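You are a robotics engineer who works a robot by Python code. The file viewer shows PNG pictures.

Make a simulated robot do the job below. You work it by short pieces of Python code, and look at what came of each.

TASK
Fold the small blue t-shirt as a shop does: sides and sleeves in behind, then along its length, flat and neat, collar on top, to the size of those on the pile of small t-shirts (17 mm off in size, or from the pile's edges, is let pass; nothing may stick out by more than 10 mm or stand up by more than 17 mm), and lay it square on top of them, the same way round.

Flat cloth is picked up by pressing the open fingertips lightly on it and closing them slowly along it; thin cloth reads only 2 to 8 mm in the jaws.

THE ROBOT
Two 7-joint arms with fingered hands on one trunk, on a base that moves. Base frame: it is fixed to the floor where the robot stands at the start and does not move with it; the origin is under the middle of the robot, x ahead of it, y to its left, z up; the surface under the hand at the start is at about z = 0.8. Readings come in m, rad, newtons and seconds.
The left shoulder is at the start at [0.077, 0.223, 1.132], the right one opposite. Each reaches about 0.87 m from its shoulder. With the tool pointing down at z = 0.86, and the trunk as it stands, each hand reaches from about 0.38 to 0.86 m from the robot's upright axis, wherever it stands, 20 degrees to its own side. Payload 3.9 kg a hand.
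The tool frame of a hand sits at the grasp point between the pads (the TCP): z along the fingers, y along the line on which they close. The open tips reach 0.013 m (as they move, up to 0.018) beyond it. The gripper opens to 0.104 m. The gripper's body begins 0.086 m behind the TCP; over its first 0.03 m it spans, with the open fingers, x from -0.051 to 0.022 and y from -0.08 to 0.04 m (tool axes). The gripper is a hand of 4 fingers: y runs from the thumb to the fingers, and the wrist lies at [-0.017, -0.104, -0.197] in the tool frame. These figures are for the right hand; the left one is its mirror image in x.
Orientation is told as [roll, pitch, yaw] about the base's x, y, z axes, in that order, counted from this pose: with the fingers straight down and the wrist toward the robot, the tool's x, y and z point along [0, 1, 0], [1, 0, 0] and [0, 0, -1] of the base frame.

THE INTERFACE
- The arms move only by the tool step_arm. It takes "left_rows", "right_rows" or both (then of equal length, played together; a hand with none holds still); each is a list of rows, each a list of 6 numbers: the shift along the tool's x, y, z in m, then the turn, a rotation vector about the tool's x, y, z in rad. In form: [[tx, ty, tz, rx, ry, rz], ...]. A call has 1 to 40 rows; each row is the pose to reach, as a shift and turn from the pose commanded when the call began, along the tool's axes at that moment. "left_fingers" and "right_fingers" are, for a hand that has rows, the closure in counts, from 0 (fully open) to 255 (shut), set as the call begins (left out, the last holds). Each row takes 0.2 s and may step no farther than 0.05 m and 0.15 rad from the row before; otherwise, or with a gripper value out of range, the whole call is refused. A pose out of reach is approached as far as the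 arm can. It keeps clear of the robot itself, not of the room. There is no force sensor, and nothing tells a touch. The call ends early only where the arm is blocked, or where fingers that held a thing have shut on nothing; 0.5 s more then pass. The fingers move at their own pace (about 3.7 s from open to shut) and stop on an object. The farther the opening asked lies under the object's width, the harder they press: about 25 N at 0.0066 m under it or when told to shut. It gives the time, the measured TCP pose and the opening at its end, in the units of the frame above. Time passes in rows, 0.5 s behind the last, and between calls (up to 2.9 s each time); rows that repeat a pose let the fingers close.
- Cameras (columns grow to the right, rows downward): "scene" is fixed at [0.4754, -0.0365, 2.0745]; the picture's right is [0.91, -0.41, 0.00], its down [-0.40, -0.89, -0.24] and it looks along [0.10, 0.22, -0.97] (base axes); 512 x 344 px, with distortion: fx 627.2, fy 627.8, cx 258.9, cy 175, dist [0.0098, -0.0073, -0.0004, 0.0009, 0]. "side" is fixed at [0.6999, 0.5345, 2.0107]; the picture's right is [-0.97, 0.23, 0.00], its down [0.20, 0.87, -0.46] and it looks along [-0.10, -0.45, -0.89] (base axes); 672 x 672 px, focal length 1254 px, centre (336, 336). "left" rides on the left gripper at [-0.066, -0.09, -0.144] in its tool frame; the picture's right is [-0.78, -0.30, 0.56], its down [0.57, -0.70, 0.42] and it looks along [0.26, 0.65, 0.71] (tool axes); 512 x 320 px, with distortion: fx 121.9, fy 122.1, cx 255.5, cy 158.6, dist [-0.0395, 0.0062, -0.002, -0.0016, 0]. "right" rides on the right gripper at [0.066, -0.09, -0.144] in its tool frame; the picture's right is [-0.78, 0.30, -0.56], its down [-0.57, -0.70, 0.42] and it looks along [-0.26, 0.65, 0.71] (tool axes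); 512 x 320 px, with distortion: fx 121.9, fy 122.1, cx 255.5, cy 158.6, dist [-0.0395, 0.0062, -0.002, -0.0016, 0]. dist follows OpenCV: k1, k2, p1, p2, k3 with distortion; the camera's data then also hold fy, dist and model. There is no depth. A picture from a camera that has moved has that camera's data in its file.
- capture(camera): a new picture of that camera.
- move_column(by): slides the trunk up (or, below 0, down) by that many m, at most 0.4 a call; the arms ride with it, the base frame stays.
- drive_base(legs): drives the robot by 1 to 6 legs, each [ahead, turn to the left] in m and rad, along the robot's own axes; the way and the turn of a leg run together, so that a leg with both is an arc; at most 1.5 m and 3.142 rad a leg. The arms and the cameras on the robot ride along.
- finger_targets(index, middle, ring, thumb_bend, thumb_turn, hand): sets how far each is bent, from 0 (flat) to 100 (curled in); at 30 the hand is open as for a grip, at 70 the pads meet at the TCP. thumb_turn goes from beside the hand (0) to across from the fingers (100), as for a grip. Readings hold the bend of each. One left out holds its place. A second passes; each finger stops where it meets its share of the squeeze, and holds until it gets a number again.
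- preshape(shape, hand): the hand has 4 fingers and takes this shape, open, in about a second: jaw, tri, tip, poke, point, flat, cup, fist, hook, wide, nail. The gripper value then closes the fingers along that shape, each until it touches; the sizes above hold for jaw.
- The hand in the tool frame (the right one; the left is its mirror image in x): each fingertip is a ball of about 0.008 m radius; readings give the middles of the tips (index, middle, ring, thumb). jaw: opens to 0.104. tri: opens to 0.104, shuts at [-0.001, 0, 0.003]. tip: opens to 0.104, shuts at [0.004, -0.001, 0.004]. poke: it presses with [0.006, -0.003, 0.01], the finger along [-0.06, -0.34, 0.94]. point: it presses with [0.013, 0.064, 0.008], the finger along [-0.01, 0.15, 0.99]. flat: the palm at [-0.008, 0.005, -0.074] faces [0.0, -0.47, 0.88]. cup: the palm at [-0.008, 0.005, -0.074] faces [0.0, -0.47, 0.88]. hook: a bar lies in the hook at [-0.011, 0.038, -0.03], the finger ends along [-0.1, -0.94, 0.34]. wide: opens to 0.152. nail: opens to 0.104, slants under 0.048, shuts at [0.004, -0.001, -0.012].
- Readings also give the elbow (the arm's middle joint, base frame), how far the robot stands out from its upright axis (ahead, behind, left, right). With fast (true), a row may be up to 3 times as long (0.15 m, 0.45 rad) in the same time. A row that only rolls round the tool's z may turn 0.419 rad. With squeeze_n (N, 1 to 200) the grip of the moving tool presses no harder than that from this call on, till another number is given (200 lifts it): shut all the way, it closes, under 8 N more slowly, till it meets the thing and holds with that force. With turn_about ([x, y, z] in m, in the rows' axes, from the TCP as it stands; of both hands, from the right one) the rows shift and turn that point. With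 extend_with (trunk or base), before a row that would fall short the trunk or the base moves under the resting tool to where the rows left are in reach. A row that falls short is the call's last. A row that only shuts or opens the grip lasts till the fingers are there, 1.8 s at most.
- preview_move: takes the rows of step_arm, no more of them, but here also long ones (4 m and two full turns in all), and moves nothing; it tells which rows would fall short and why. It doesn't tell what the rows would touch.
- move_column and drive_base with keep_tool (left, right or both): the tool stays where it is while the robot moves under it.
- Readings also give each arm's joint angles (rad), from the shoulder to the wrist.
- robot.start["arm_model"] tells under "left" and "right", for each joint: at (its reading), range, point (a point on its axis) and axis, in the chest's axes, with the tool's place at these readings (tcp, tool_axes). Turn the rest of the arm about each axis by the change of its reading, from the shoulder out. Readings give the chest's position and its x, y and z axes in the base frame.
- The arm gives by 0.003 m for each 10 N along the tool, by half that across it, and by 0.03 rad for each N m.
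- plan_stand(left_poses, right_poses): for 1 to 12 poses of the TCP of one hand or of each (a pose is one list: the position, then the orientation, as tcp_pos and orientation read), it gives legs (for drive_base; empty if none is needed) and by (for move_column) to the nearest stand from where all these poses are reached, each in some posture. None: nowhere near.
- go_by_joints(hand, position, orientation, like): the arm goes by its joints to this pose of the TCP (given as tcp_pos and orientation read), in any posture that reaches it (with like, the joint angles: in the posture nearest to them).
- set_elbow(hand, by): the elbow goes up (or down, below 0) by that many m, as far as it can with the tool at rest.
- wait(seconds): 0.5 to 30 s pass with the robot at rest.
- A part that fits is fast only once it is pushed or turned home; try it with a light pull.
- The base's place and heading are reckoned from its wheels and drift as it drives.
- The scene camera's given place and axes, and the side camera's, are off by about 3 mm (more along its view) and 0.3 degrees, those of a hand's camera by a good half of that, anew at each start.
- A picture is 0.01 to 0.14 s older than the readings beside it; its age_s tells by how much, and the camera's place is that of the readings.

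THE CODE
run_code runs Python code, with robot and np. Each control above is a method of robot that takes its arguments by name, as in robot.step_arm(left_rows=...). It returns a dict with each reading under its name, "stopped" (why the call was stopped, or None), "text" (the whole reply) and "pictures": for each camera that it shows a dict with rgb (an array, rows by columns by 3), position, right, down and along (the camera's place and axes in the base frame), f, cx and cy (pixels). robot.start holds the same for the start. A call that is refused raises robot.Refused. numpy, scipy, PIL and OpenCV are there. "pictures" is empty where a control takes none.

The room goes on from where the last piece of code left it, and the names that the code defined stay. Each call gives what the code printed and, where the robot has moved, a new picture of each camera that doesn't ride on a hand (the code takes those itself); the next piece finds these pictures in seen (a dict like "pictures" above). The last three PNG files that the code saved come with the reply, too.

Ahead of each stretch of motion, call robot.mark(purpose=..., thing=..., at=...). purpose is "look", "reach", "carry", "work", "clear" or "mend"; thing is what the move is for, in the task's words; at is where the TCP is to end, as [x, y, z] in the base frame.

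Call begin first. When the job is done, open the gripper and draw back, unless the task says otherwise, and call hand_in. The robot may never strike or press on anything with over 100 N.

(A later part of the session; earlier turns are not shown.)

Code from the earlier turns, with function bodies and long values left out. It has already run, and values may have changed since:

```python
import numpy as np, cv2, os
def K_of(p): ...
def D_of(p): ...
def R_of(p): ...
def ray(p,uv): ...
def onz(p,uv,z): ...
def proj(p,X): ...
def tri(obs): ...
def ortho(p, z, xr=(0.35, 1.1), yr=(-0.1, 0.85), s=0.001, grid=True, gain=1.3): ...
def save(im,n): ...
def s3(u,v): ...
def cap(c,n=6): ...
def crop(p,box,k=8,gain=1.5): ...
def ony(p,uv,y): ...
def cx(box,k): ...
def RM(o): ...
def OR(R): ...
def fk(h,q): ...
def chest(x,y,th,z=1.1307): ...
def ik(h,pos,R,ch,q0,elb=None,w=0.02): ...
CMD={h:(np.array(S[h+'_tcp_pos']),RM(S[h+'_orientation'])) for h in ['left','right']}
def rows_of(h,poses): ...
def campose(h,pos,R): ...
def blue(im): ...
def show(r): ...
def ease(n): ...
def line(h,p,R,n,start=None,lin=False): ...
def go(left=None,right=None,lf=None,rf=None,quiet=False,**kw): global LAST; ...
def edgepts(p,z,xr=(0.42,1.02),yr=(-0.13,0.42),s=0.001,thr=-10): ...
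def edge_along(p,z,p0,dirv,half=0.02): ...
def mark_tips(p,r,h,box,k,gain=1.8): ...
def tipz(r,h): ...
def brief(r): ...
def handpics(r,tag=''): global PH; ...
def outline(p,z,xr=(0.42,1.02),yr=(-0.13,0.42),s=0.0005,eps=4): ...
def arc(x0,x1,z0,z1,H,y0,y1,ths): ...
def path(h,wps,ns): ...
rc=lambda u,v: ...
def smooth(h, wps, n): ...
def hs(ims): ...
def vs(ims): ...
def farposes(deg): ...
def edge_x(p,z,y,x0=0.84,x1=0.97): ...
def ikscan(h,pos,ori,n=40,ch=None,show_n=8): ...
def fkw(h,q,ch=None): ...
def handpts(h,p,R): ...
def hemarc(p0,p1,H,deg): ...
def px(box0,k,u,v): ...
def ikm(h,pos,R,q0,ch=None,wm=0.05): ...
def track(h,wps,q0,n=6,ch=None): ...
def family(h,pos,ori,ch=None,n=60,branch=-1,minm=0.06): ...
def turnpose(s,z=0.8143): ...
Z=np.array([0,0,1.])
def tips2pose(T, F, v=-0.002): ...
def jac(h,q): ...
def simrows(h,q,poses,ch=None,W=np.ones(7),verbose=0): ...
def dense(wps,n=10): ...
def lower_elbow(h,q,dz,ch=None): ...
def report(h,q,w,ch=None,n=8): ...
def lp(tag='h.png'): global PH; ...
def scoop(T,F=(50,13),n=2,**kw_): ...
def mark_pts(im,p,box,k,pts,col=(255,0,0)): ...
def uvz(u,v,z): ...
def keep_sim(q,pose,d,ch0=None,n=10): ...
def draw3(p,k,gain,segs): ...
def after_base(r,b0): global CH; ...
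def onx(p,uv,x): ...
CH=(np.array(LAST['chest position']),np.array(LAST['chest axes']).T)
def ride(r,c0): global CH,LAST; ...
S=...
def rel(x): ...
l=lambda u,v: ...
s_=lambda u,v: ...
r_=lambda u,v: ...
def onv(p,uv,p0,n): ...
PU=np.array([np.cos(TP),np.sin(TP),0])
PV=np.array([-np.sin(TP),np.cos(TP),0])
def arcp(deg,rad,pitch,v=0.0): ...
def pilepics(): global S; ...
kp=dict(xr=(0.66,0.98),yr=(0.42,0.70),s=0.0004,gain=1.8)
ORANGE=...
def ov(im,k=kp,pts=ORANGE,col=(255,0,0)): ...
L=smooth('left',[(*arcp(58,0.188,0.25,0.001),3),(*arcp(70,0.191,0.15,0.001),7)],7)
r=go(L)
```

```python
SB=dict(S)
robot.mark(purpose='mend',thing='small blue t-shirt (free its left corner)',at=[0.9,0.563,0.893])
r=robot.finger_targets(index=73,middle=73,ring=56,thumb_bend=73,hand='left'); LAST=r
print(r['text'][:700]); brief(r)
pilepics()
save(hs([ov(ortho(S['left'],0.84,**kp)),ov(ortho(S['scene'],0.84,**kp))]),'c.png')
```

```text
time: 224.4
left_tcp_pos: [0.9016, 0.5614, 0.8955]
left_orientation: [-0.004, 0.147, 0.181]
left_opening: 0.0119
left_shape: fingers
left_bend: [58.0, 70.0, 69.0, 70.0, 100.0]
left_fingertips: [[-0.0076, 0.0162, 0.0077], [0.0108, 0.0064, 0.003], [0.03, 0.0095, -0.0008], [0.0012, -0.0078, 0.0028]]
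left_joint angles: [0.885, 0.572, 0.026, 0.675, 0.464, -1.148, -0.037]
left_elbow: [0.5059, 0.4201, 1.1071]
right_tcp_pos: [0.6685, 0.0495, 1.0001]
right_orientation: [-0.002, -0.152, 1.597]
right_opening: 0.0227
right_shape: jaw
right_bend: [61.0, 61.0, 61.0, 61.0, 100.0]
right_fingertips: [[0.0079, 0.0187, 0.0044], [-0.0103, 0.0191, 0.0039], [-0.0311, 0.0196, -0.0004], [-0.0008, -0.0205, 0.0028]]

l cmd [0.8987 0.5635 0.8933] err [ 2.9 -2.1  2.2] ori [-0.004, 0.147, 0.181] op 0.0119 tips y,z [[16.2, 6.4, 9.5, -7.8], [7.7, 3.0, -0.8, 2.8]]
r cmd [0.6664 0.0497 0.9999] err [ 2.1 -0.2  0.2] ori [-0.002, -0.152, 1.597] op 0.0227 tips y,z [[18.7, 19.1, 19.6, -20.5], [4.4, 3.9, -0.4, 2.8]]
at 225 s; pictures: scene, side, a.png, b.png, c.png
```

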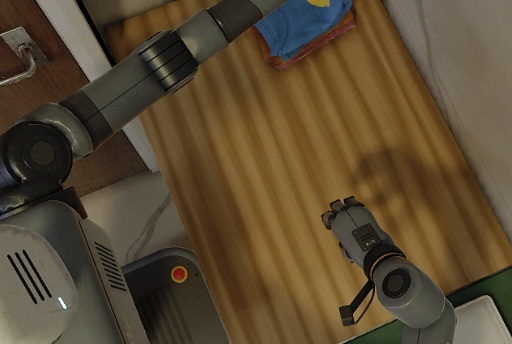

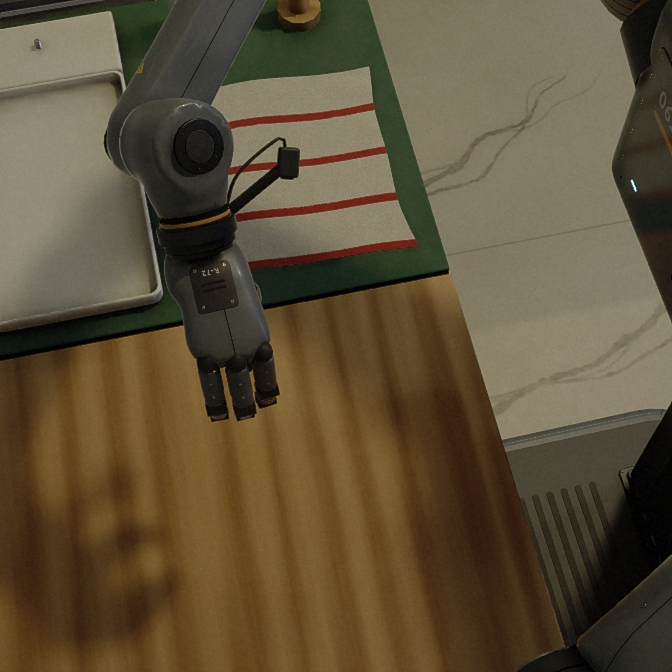

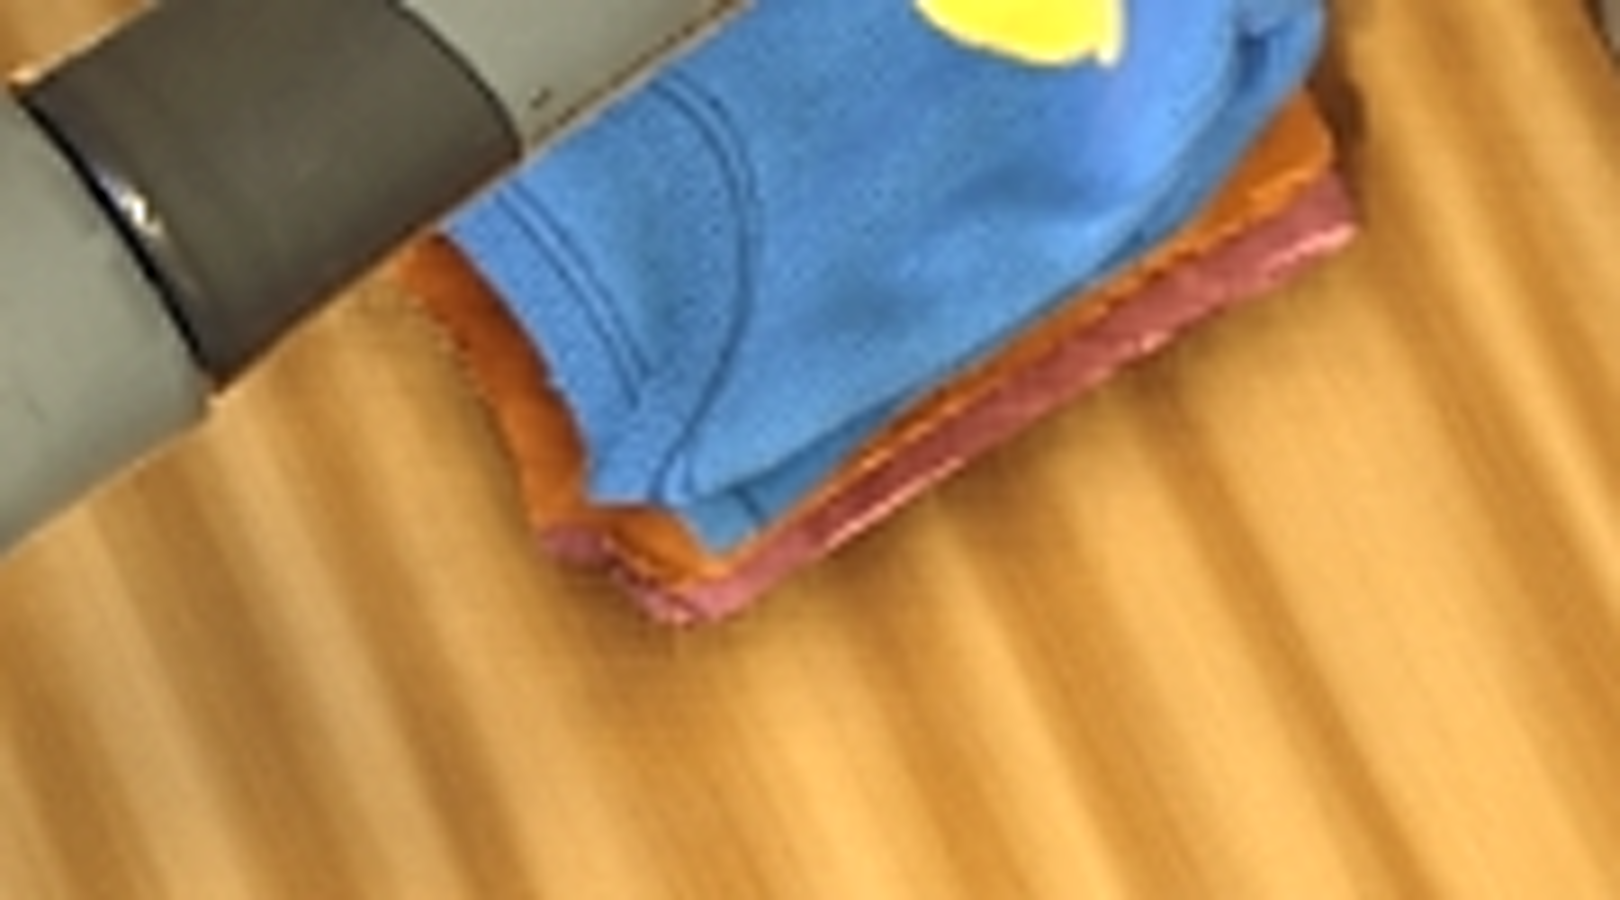

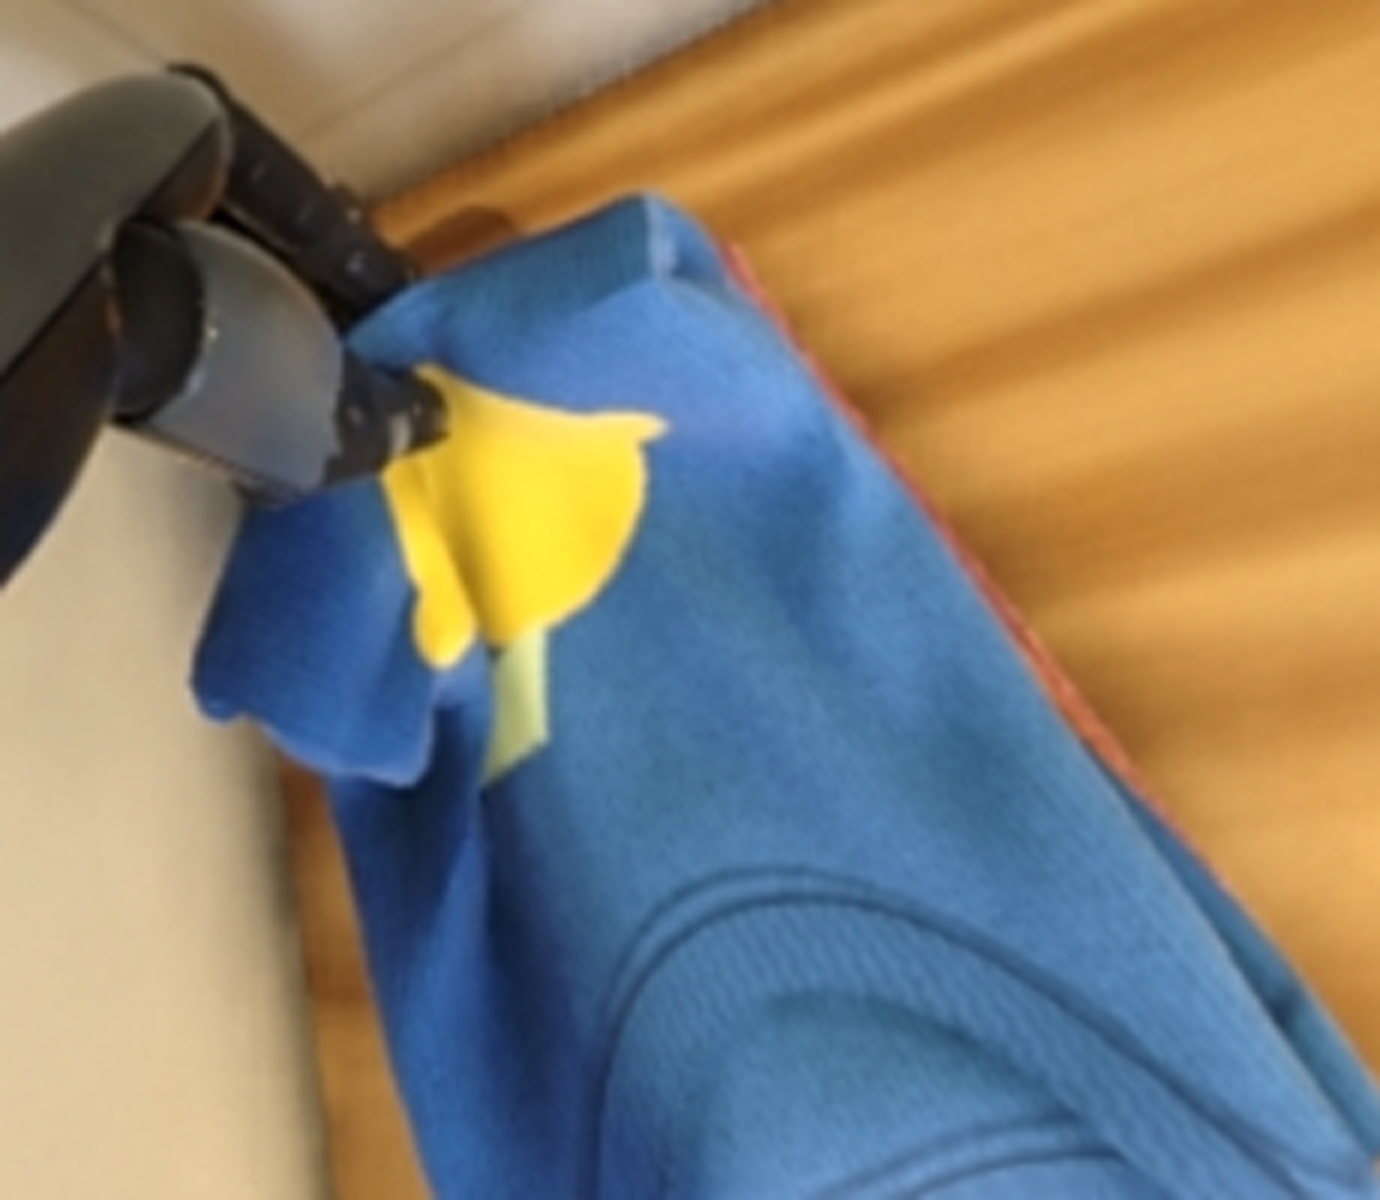

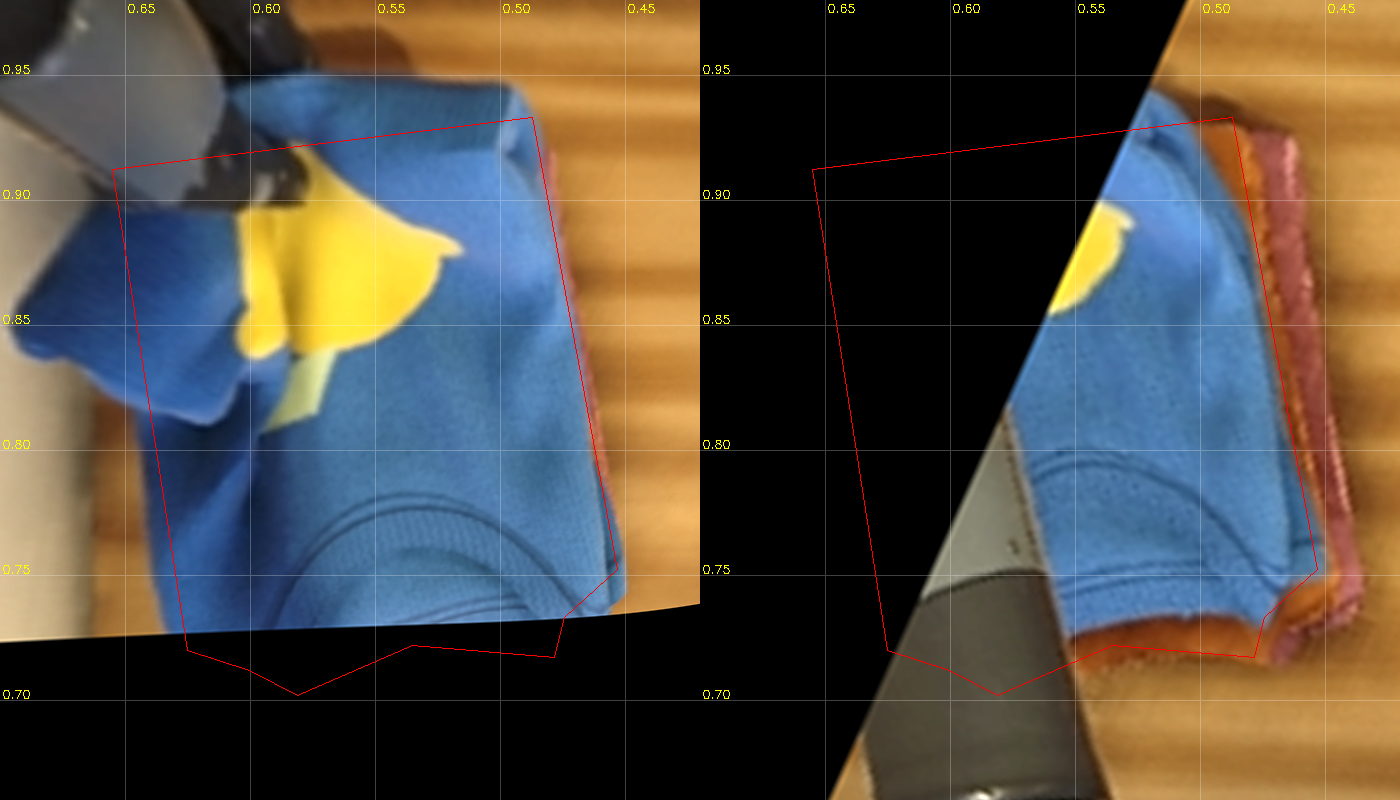

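```python
c_=robot.capture(camera='left'); print(c_['text'][:900])
S={c_:cap(c_,16) for c_ in ['scene','left','right']}
Lc,Sc=S['left'],S['scene']
l=lambda u,v:(Lc,px((190,120),6,u,v)); s_=lambda u,v:(Sc,px((205,0),9,u,v))
def pr(n,x): d=x[0]-np.array([0.7095,0.5295,0.8]); print(n,np.round(x[0],4),'u,v,z',np.round(np.array([d@PU,d@PV,d[2]])*1000),x[1])
pr('print tip',tri([l(668,427),s_(1112,66)]))
pr('neck arc apex',tri([l(790,868),s_(715,115)]))
pr('right fold corner',tri([l(672,255),s_(1255,40)]))
pr('hem stitch at right edge',tri([l(1302,1000),s_(765,520)]))
pr('shoulder R',tri([l(1375,1175),s_(680,497)]))
save(crop(S['left'],(190,120,470,320),5,1.8),'b.png')
```

```text
taken
print tip [0.8741 0.5074 0.8831] u,v,z [158. -52.  83.] [0.0023, 0.0023]
neck arc apex [0.7901 0.5253 0.8811] u,v,z [ 78. -19.  81.] [0.0084, 0.0084]
right fold corner [0.9032 0.4922 0.8975] u,v,z [184. -72.  98.] [0.0009, 0.0009]
hem stitch at right edge [0.7614 0.4517 0.8484] u,v,z [ 37. -86.  48.] [0.0027, 0.0027]
shoulder R [0.7453 0.4592 0.8573] u,v,z [ 22. -76.  57.] [0.0001, 0.0001]
at 225 s; pictures: b.png
```

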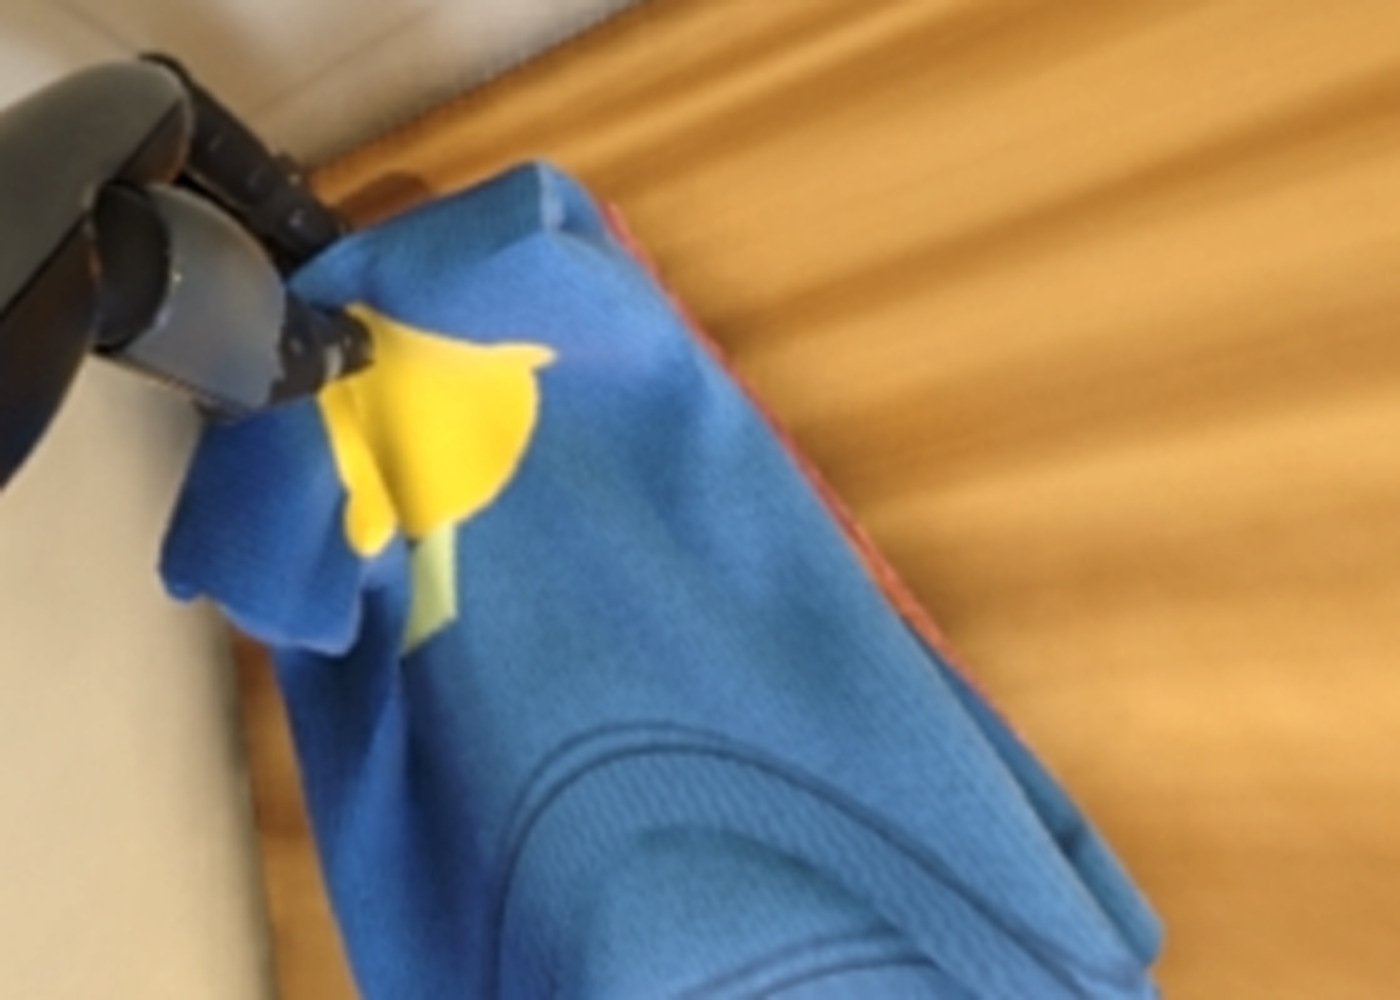

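```python
O_=np.array([0.7095,0.5295,0.0])
def puv(u,v,z): return O_+PU*u/1000+PV*v/1000+Z*z
q_now=np.array(LAST['left_joint angles'])
for dz in (0,-0.09,-0.15):
    ch=(CH[0]+[0,0,dz],CH[1]); print('dz',dz)
    for (u,v,z,pitch,yaw) in [(207,-2,0.868,0.1,-0.15),(207,-2,0.868,0.1,0.18),(230,0,0.87,0.0,0.18),(185,55,0.85,0.1,0.18),(215,70,0.86,0.0,0.18),(185,-60,0.85,0.1,0.18),(20,60,0.85,0.1,0.18)]:
        q,e,er,pts=ikm('left',puv(u,v,z),RM((0,pitch,yaw)),q_now,ch,wm=0.0); print('  ',(u,v,z,pitch,yaw),'e %.0f'%(e*1000),np.round(q,2),np.round(pts[3],2))
```

```text
dz 0
   (207, -2, 0.868, 0.1, -0.15) e 7 [ 1.1   0.75 -0.92  0.36  1.58 -0.87 -0.48] [0.52 0.43 1.16]
   (207, -2, 0.868, 0.1, 0.18) e 0 [ 0.97  0.56 -0.04  0.44  0.52 -0.96 -0.09] [0.52 0.41 1.13]
   (230, 0, 0.87, 0.0, 0.18) e 0 [ 1.04  0.64 -0.51  0.34  0.96 -0.76 -0.07] [0.53 0.41 1.14]
   (185, 55, 0.85, 0.1, 0.18) e 0 [ 0.93  0.64 -0.01  0.4   0.62 -0.93 -0.22] [0.51 0.43 1.13]
   (215, 70, 0.86, 0.0, 0.18) e 7 [ 1.04  0.81 -1.03  0.36  1.57 -0.66 -0.18] [0.51 0.45 1.15]
   (185, -60, 0.85, 0.1, 0.18) e 0 [ 0.74  0.46  0.01  0.85  0.36 -1.09  0.09] [0.48 0.4  1.06]
   (20, 60, 0.85, 0.1, 0.18) e 0 [ 0.15  0.47  0.33  1.6   0.45 -1.34 -0.07] [0.33 0.44 0.98]
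dz -0.09
   (207, -2, 0.868, 0.1, -0.15) e 0 [ 1.08  0.65  0.02  0.49  0.68 -1.2  -0.48] [0.53 0.42 1.08]
   (207, -2, 0.868, 0.1, 0.18) e 0 [ 0.93  0.61  0.04  0.74  0.46 -1.22 -0.03] [0.51 0.42 1.03]
   (230, 0, 0.87, 0.0, 0.18) e 0 [ 0.95  0.6   0.03  0.69  0.47 -1.09 -0.05] [0.51 0.42 1.04]
   (185, 55, 0.85, 0.1, 0.18) e 0 [ 0.85  0.67  0.1   0.76  0.52 -1.21 -0.12] [0.49 0.45 1.02]
   (215, 70, 0.86, 0.0, 0.18) e 0 [ 0.97  0.7   0.06  0.54  0.57 -1.04 -0.21] [0.51 0.45 1.06]
   (185, -60, 0.85, 0.1, 0.18) e 0 [ 0.77  0.51  0.04  1.03  0.37 -1.31  0.12] [0.49 0.41 0.98]
   (20, 60, 0.85, 0.1, 0.18) e 0 [ 0.24  0.51  0.4   1.72  0.46 -1.58 -0.05] [0.35 0.45 0.9 ]
dz -0.15
   (207, -2, 0.868, 0.1, -0.15) e 0 [ 1.11  0.68  0.04  0.58  0.65 -1.32 -0.44] [0.53 0.43 1.03]
   (207, -2, 0.868, 0.1, 0.18) e 0 [ 0.99  0.64  0.05  0.79  0.46 -1.34 -0.02] [0.52 0.43 0.99]
   (230, 0, 0.87, 0.0, 0.18) e 0 [ 1.01  0.64  0.05  0.75  0.46 -1.21 -0.03] [0.52 0.43 1.  ]
   (185, 55, 0.85, 0.1, 0.18) e 0 [ 0.9   0.71  0.11  0.83  0.51 -1.34 -0.1 ] [0.5  0.45 0.98]
   (215, 70, 0.86, 0.0, 0.18) e 0 [ 1.    0.73  0.08  0.64  0.55 -1.17 -0.17] [0.51 0.45 1.01]
   (185, -60, 0.85, 0.1, 0.18) e 0 [ 0.84  0.54  0.05  1.09  0.38 -1.43  0.12] [0.5  0.42 0.94]
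   (20, 60, 0.85, 0.1, 0.18) e 0 [ 0.33  0.56  0.44  1.76  0.48 -1.72 -0.04] [0.38 0.46 0.86]
at 225 s; pictures: none, as the robot has not moved
```

```python
robot.mark(purpose='carry',thing='small blue t-shirt (lay it on the pile)',at=list(map(float,puv(198,-3,0.872))))
c0=np.array(LAST['chest position'])
r=robot.move_column(by=-0.09,keep_tool='left'); LAST=r; print(r['stopped'])
CH=(np.array(r['chest position']),np.array(r['chest axes']).T)
CMD['right']=(CMD['right'][0]+CH[0]-c0,CMD['right'][1]); show(r); brief(r); print(r['left_joint angles'])
```

```text
None
left tcp [0.9017 0.5614 0.896 ] err mm [ 3.  -2.1  2.7] ori [-0.004, 0.145, 0.181] open 0.0043 bend [68.0, 71.0, 56.0, 71.0, 100.0] elbow [0.5101, 0.4301, 1.036]
right tcp [0.6681 0.05   0.9104] err mm [ 1.6  0.5 -0.8] ori [-0.002, -0.152, 1.597] open 0.0227 bend [61.0, 61.0, 61.0, 61.0, 100.0] elbow [0.479, -0.349, 1.146]
stopped None t 227.0 chest [0.1869, 0.0781, 1.1344] out [0.78, 0.24, 0.53, 0.5]
l cmd [0.8987 0.5635 0.8933] err [ 3.  -2.1  2.7] ori [-0.004, 0.145, 0.181] op 0.0043 tips y,z [[8.9, 6.9, 26.4, -7.8], [3.7, 2.4, 0.9, 2.8]]
r cmd [0.6665 0.0495 0.9112] err [ 1.6  0.5 -0.8] ori [-0.002, -0.152, 1.597] op 0.0227 tips y,z [[18.7, 19.1, 19.6, -20.5], [4.4, 3.9, -0.4, 2.8]]
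[0.93, 0.623, 0.056, 0.829, 0.457, -1.354, -0.005]
at 227 s; pictures: scene, side
```

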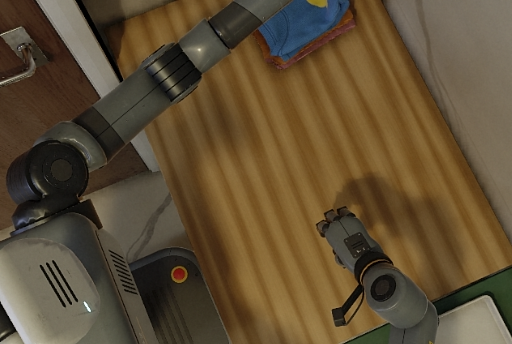

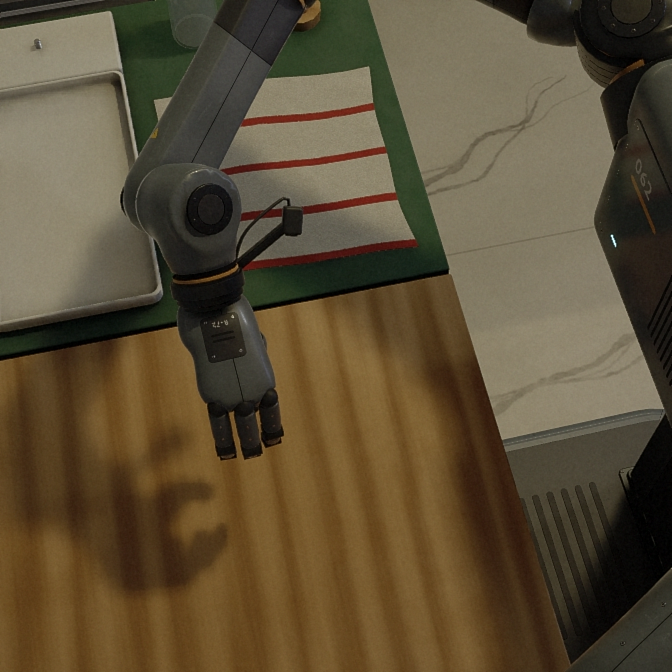

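```python
def pilepics(z=0.845):
    global S
    S={c_:cap(c_,10) for c_ in ['scene','left']}
    save(crop(S['left'],(170,120,470,320),5,1.8),'b.png')
    save(hs([ov(ortho(S['left'],z,**kp)),ov(ortho(S['scene'],z,**kp))]),'c.png')
pilepics()
```

```text
at 227 s; pictures: b.png, c.png
```

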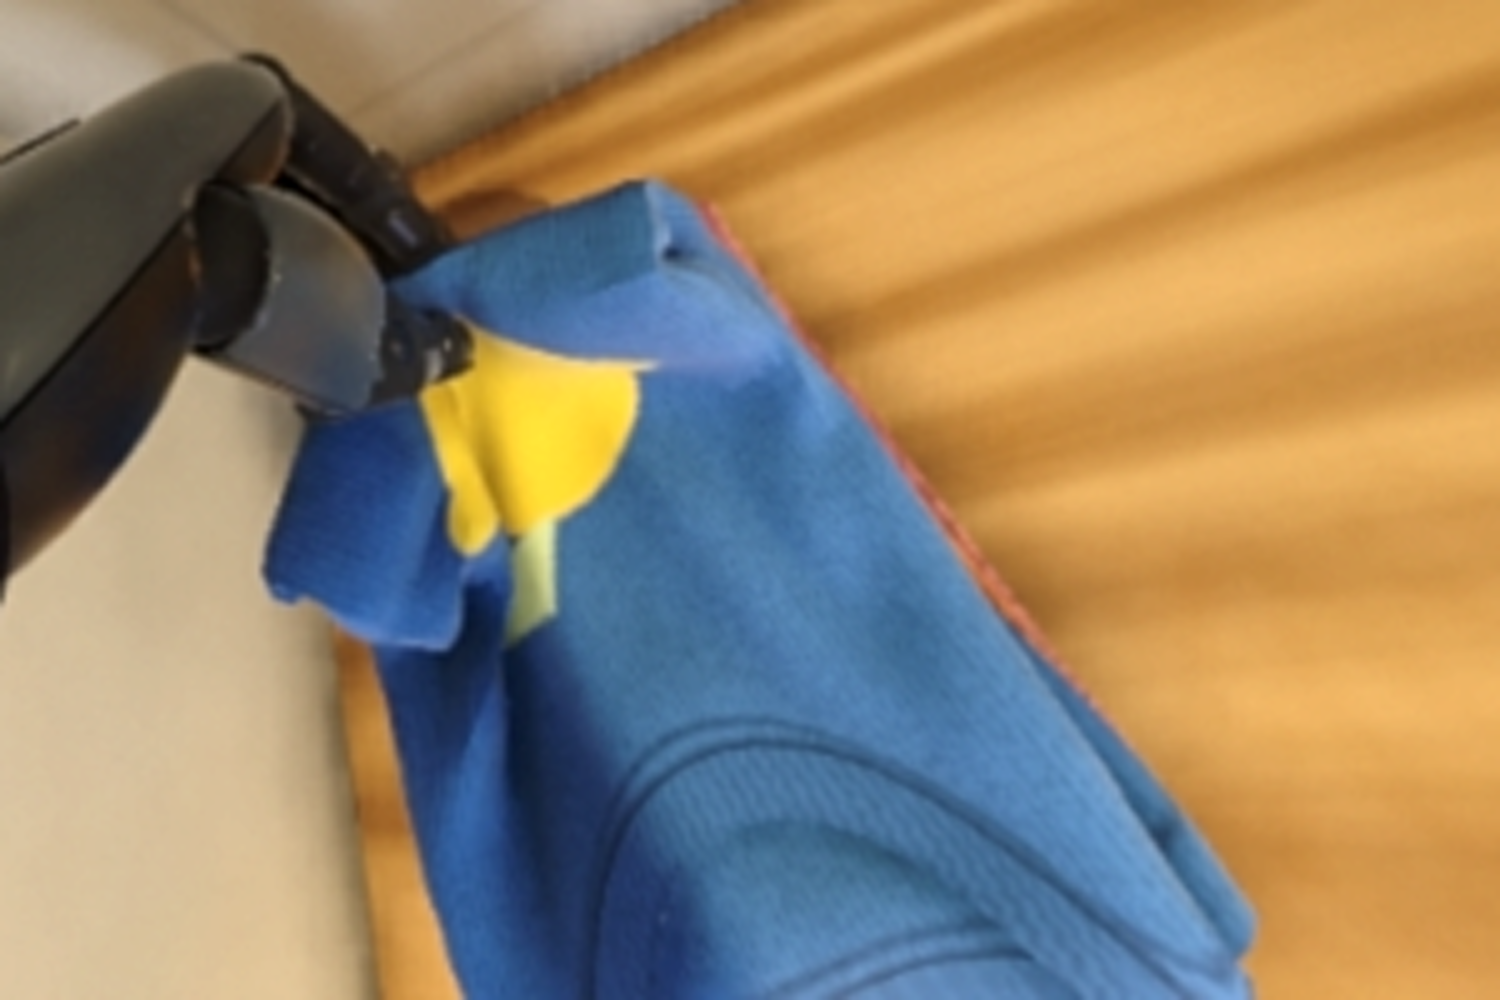

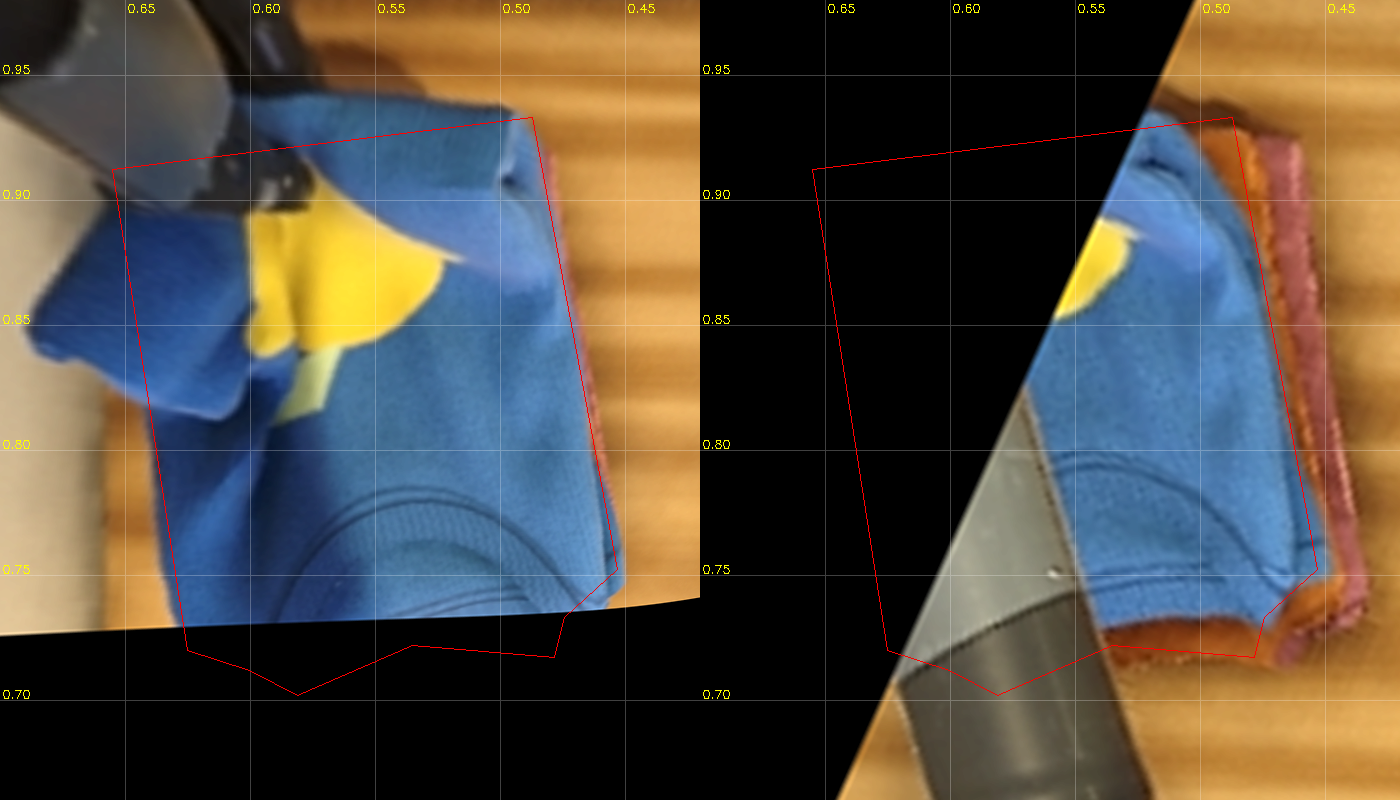

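```python
pt=puv(195,-1,0.880); Rt=RM((0,0.2,-0.3))
L=line('left',pt,Rt,7)
o=simrows('left',LAST['left_joint angles'],L); print(np.round(o[-1][0],2),o[-1][1])
pv=robot.preview_move(left_rows=rows_of('left',L))['text'][:300]; print(pv)
if not pv.startswith('every'):
    Rt=RM((0,0.08,-0.3)); L=line('left',pt,Rt,7); pv=robot.preview_move(left_rows=rows_of('left',L))['text'][:300]; print(pv)
if pv.startswith('every'):
    r=go(L); brief(r); pilepics()
```

```text
[ 1.32  0.69 -1.01  0.08  1.67 -1.21 -0.7 ] [0.5481 0.3964 1.1237]
left hand would fall short: row 7 (row 7: the arm is stretched; short by 0.002 m and 0.07 rad; no clear posture reaches the last pose from here; it does with the base 0.1 m ahead and 0.0 to the left; it does with the tool turned by [0.122, -0.227, -0.035] rad about the base axes; with extend_with th
every row is in reach
left fingertips at the last pose, as now bent (base frame): [[0.91, 0.552, 0.878], [0.914, 0.571, 0.88], [0.938, 0.585, 0.879], [0.897, 0.567, 0.88]]
left tcp [0.9041 0.5626 0.8823] err mm [ 2.7 -1.8  2.3] ori [-0.002, 0.075, -0.302] open 0.0043 bend [68.0, 71.0, 56.0, 71.0, 100.0] elbow [0.5171, 0.4361, 1.063]
right tcp [0.6683 0.05   0.9101] err mm [ 1.8  0.5 -1.1] ori [-0.002, -0.152, 1.597] open 0.0227 bend [61.0, 61.0, 61.0, 61.0, 100.0] elbow [0.479, -0.349, 1.146]
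stopped None t 228.9 chest [0.1871, 0.0781, 1.1344] out [0.79, 0.24, 0.57, 0.5]
l cmd [0.9014 0.5644 0.88  ] err [ 2.7 -1.8  2.3] ori [-0.002, 0.075, -0.302] op 0.0043 tips y,z [[8.9, 6.9, 26.4, -7.7], [3.7, 2.4, 0.9, 2.7]]
r cmd [0.6665 0.0495 0.9112] err [ 1.8  0.5 -1.1] ori [-0.002, -0.152, 1.597] op 0.0227 tips y,z [[18.7, 19.1, 19.6, -20.5], [4.4, 3.9, -0.4, 2.8]]
at 229 s; pictures: scene, side, b.png, c.png
```

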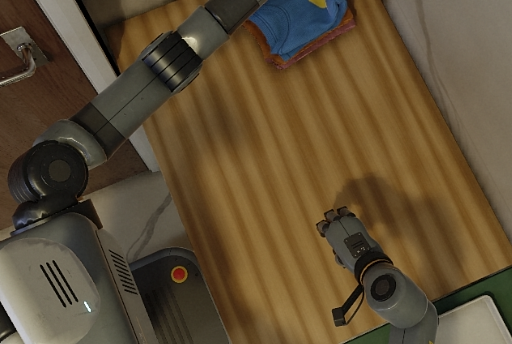

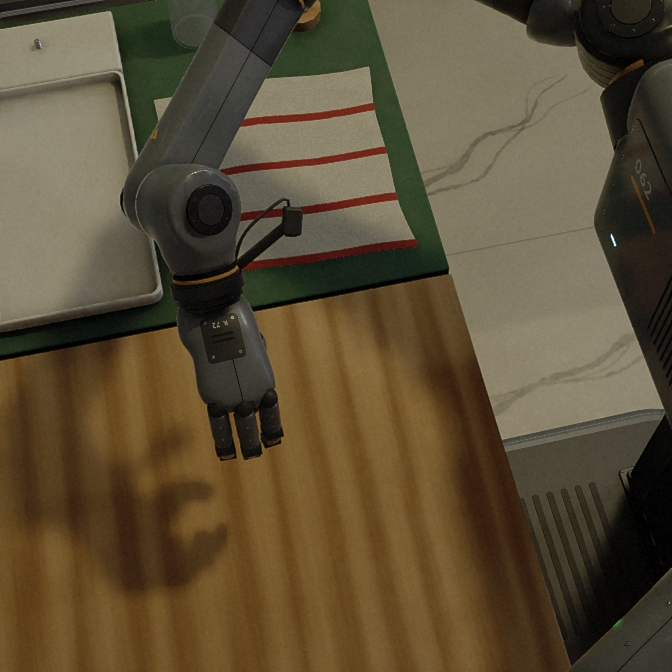

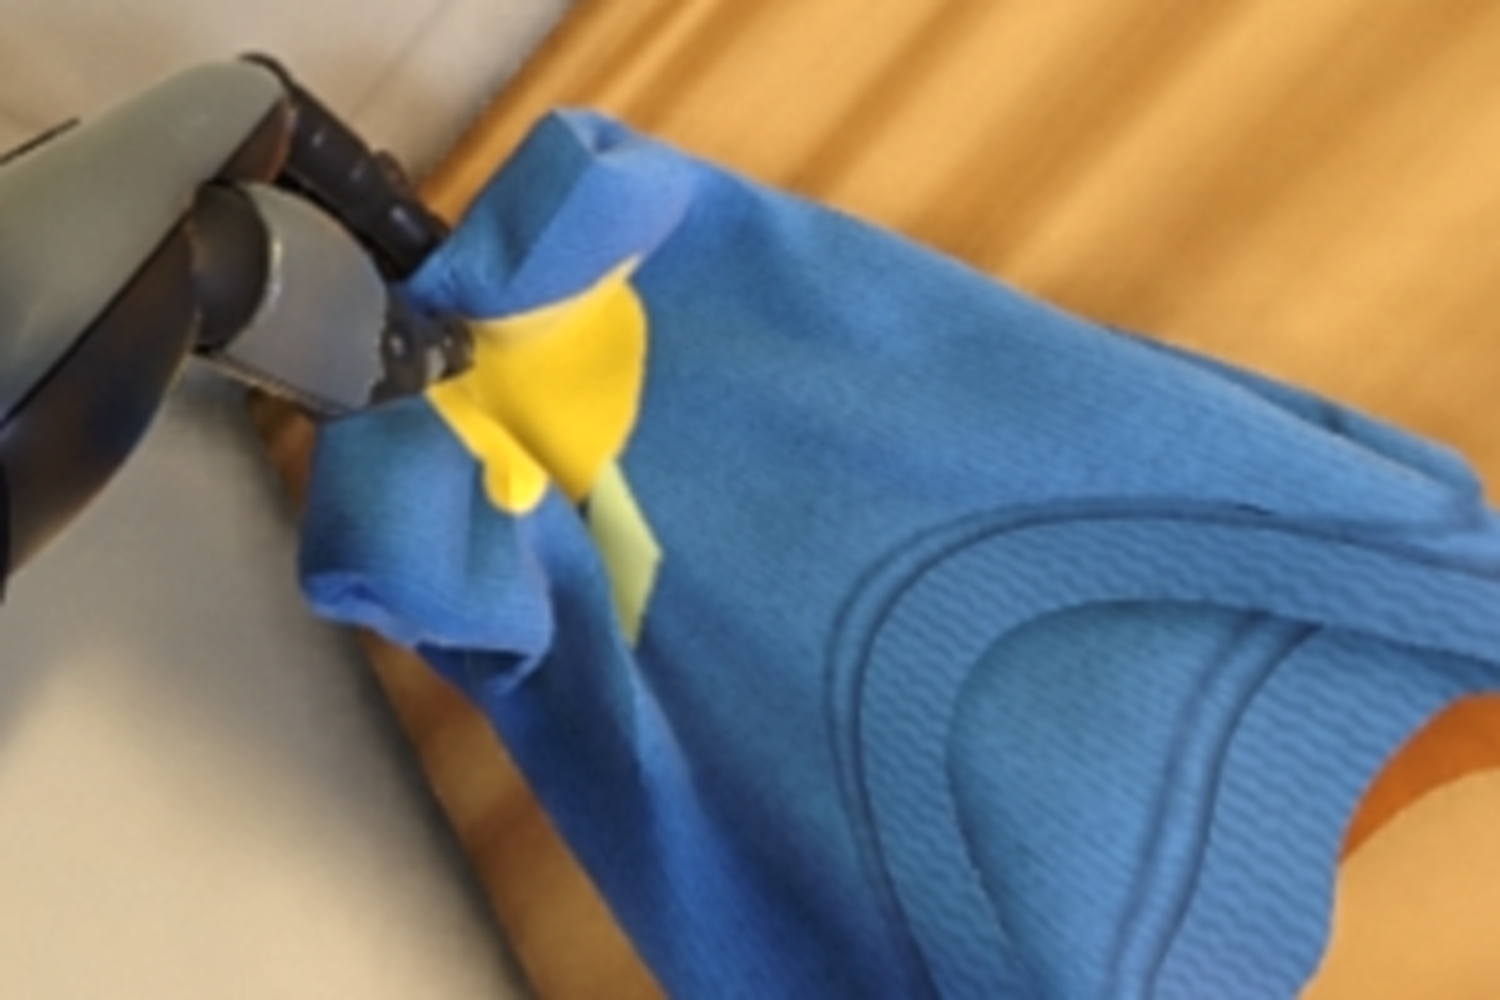

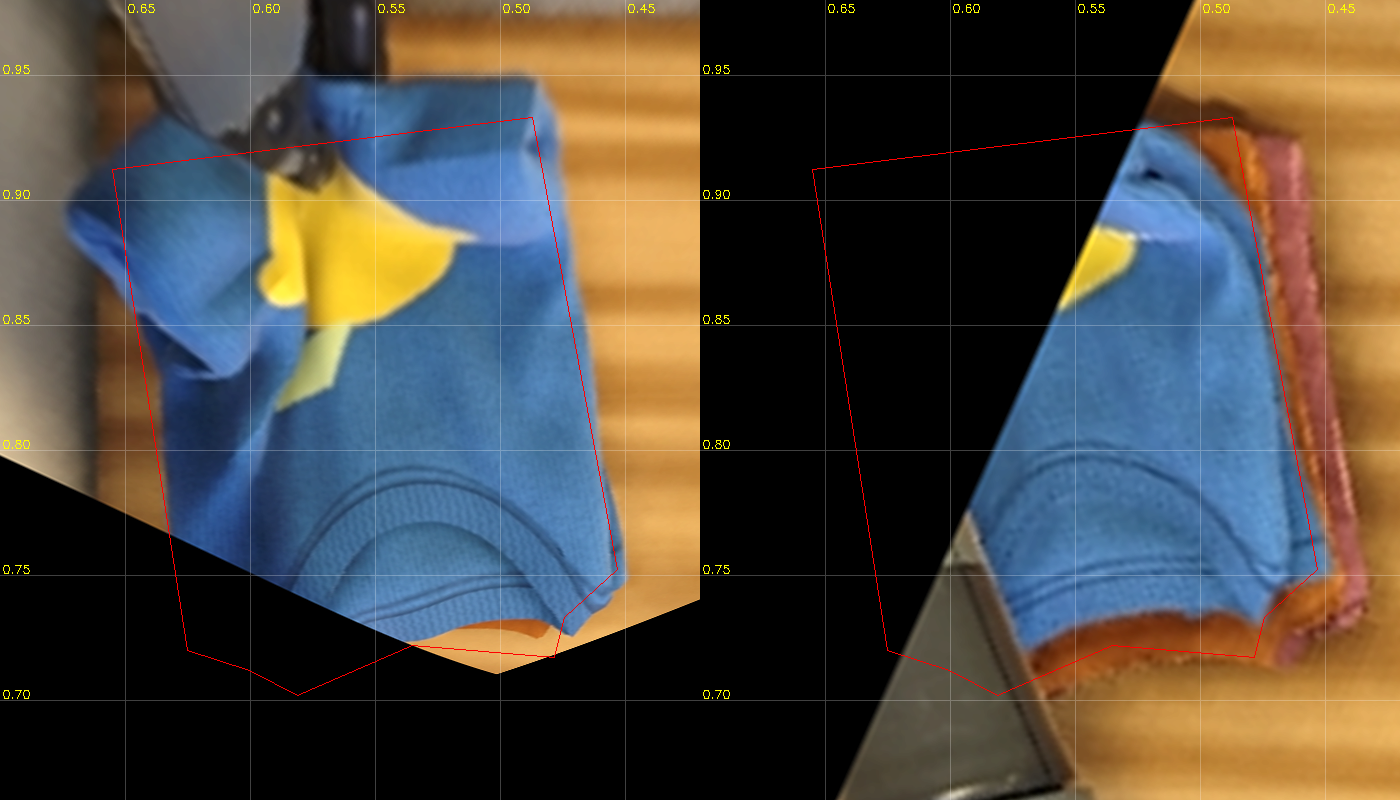

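```python
robot.mark(purpose='clear',thing='small blue t-shirt',at=list(map(float,CMD['left'][0])))
r=robot.finger_targets(index=40,middle=40,ring=40,hand='left'); LAST=r; brief(r)
r=robot.wait(seconds=0.7); LAST=r; brief(r); print(r['left_bend'])
pilepics()
```

```text
l cmd [0.9014 0.5644 0.88  ] err [ 2.6 -1.7  2.3] ori [0.0, 0.077, -0.3] op 0.0126 tips y,z [[23.0, 22.9, 45.6, -2.6], [5.7, 4.8, -0.4, 1.9]]
r cmd [0.6665 0.0495 0.9112] err [ 1.8  0.5 -1.2] ori [-0.002, -0.152, 1.597] op 0.0227 tips y,z [[18.7, 19.1, 19.6, -20.5], [4.4, 3.9, -0.4, 2.8]]
l cmd [0.9014 0.5644 0.88  ] err [ 2.7 -1.7  2.3] ori [-0.002, 0.077, -0.3] op 0.0248 tips y,z [[35.7, 36.9, 46.8, -1.8], [5.6, 4.5, 0.2, 1.4]]
r cmd [0.6665 0.0495 0.9112] err [ 1.8  0.5 -1.2] ori [-0.002, -0.152, 1.597] op 0.0227 tips y,z [[18.7, 19.1, 19.6, -20.5], [4.4, 3.9, -0.4, 2.8]]
[47.0, 48.0, 40.0, 76.0, 100.0]
at 232 s; pictures: scene, side, b.png, c.png
```

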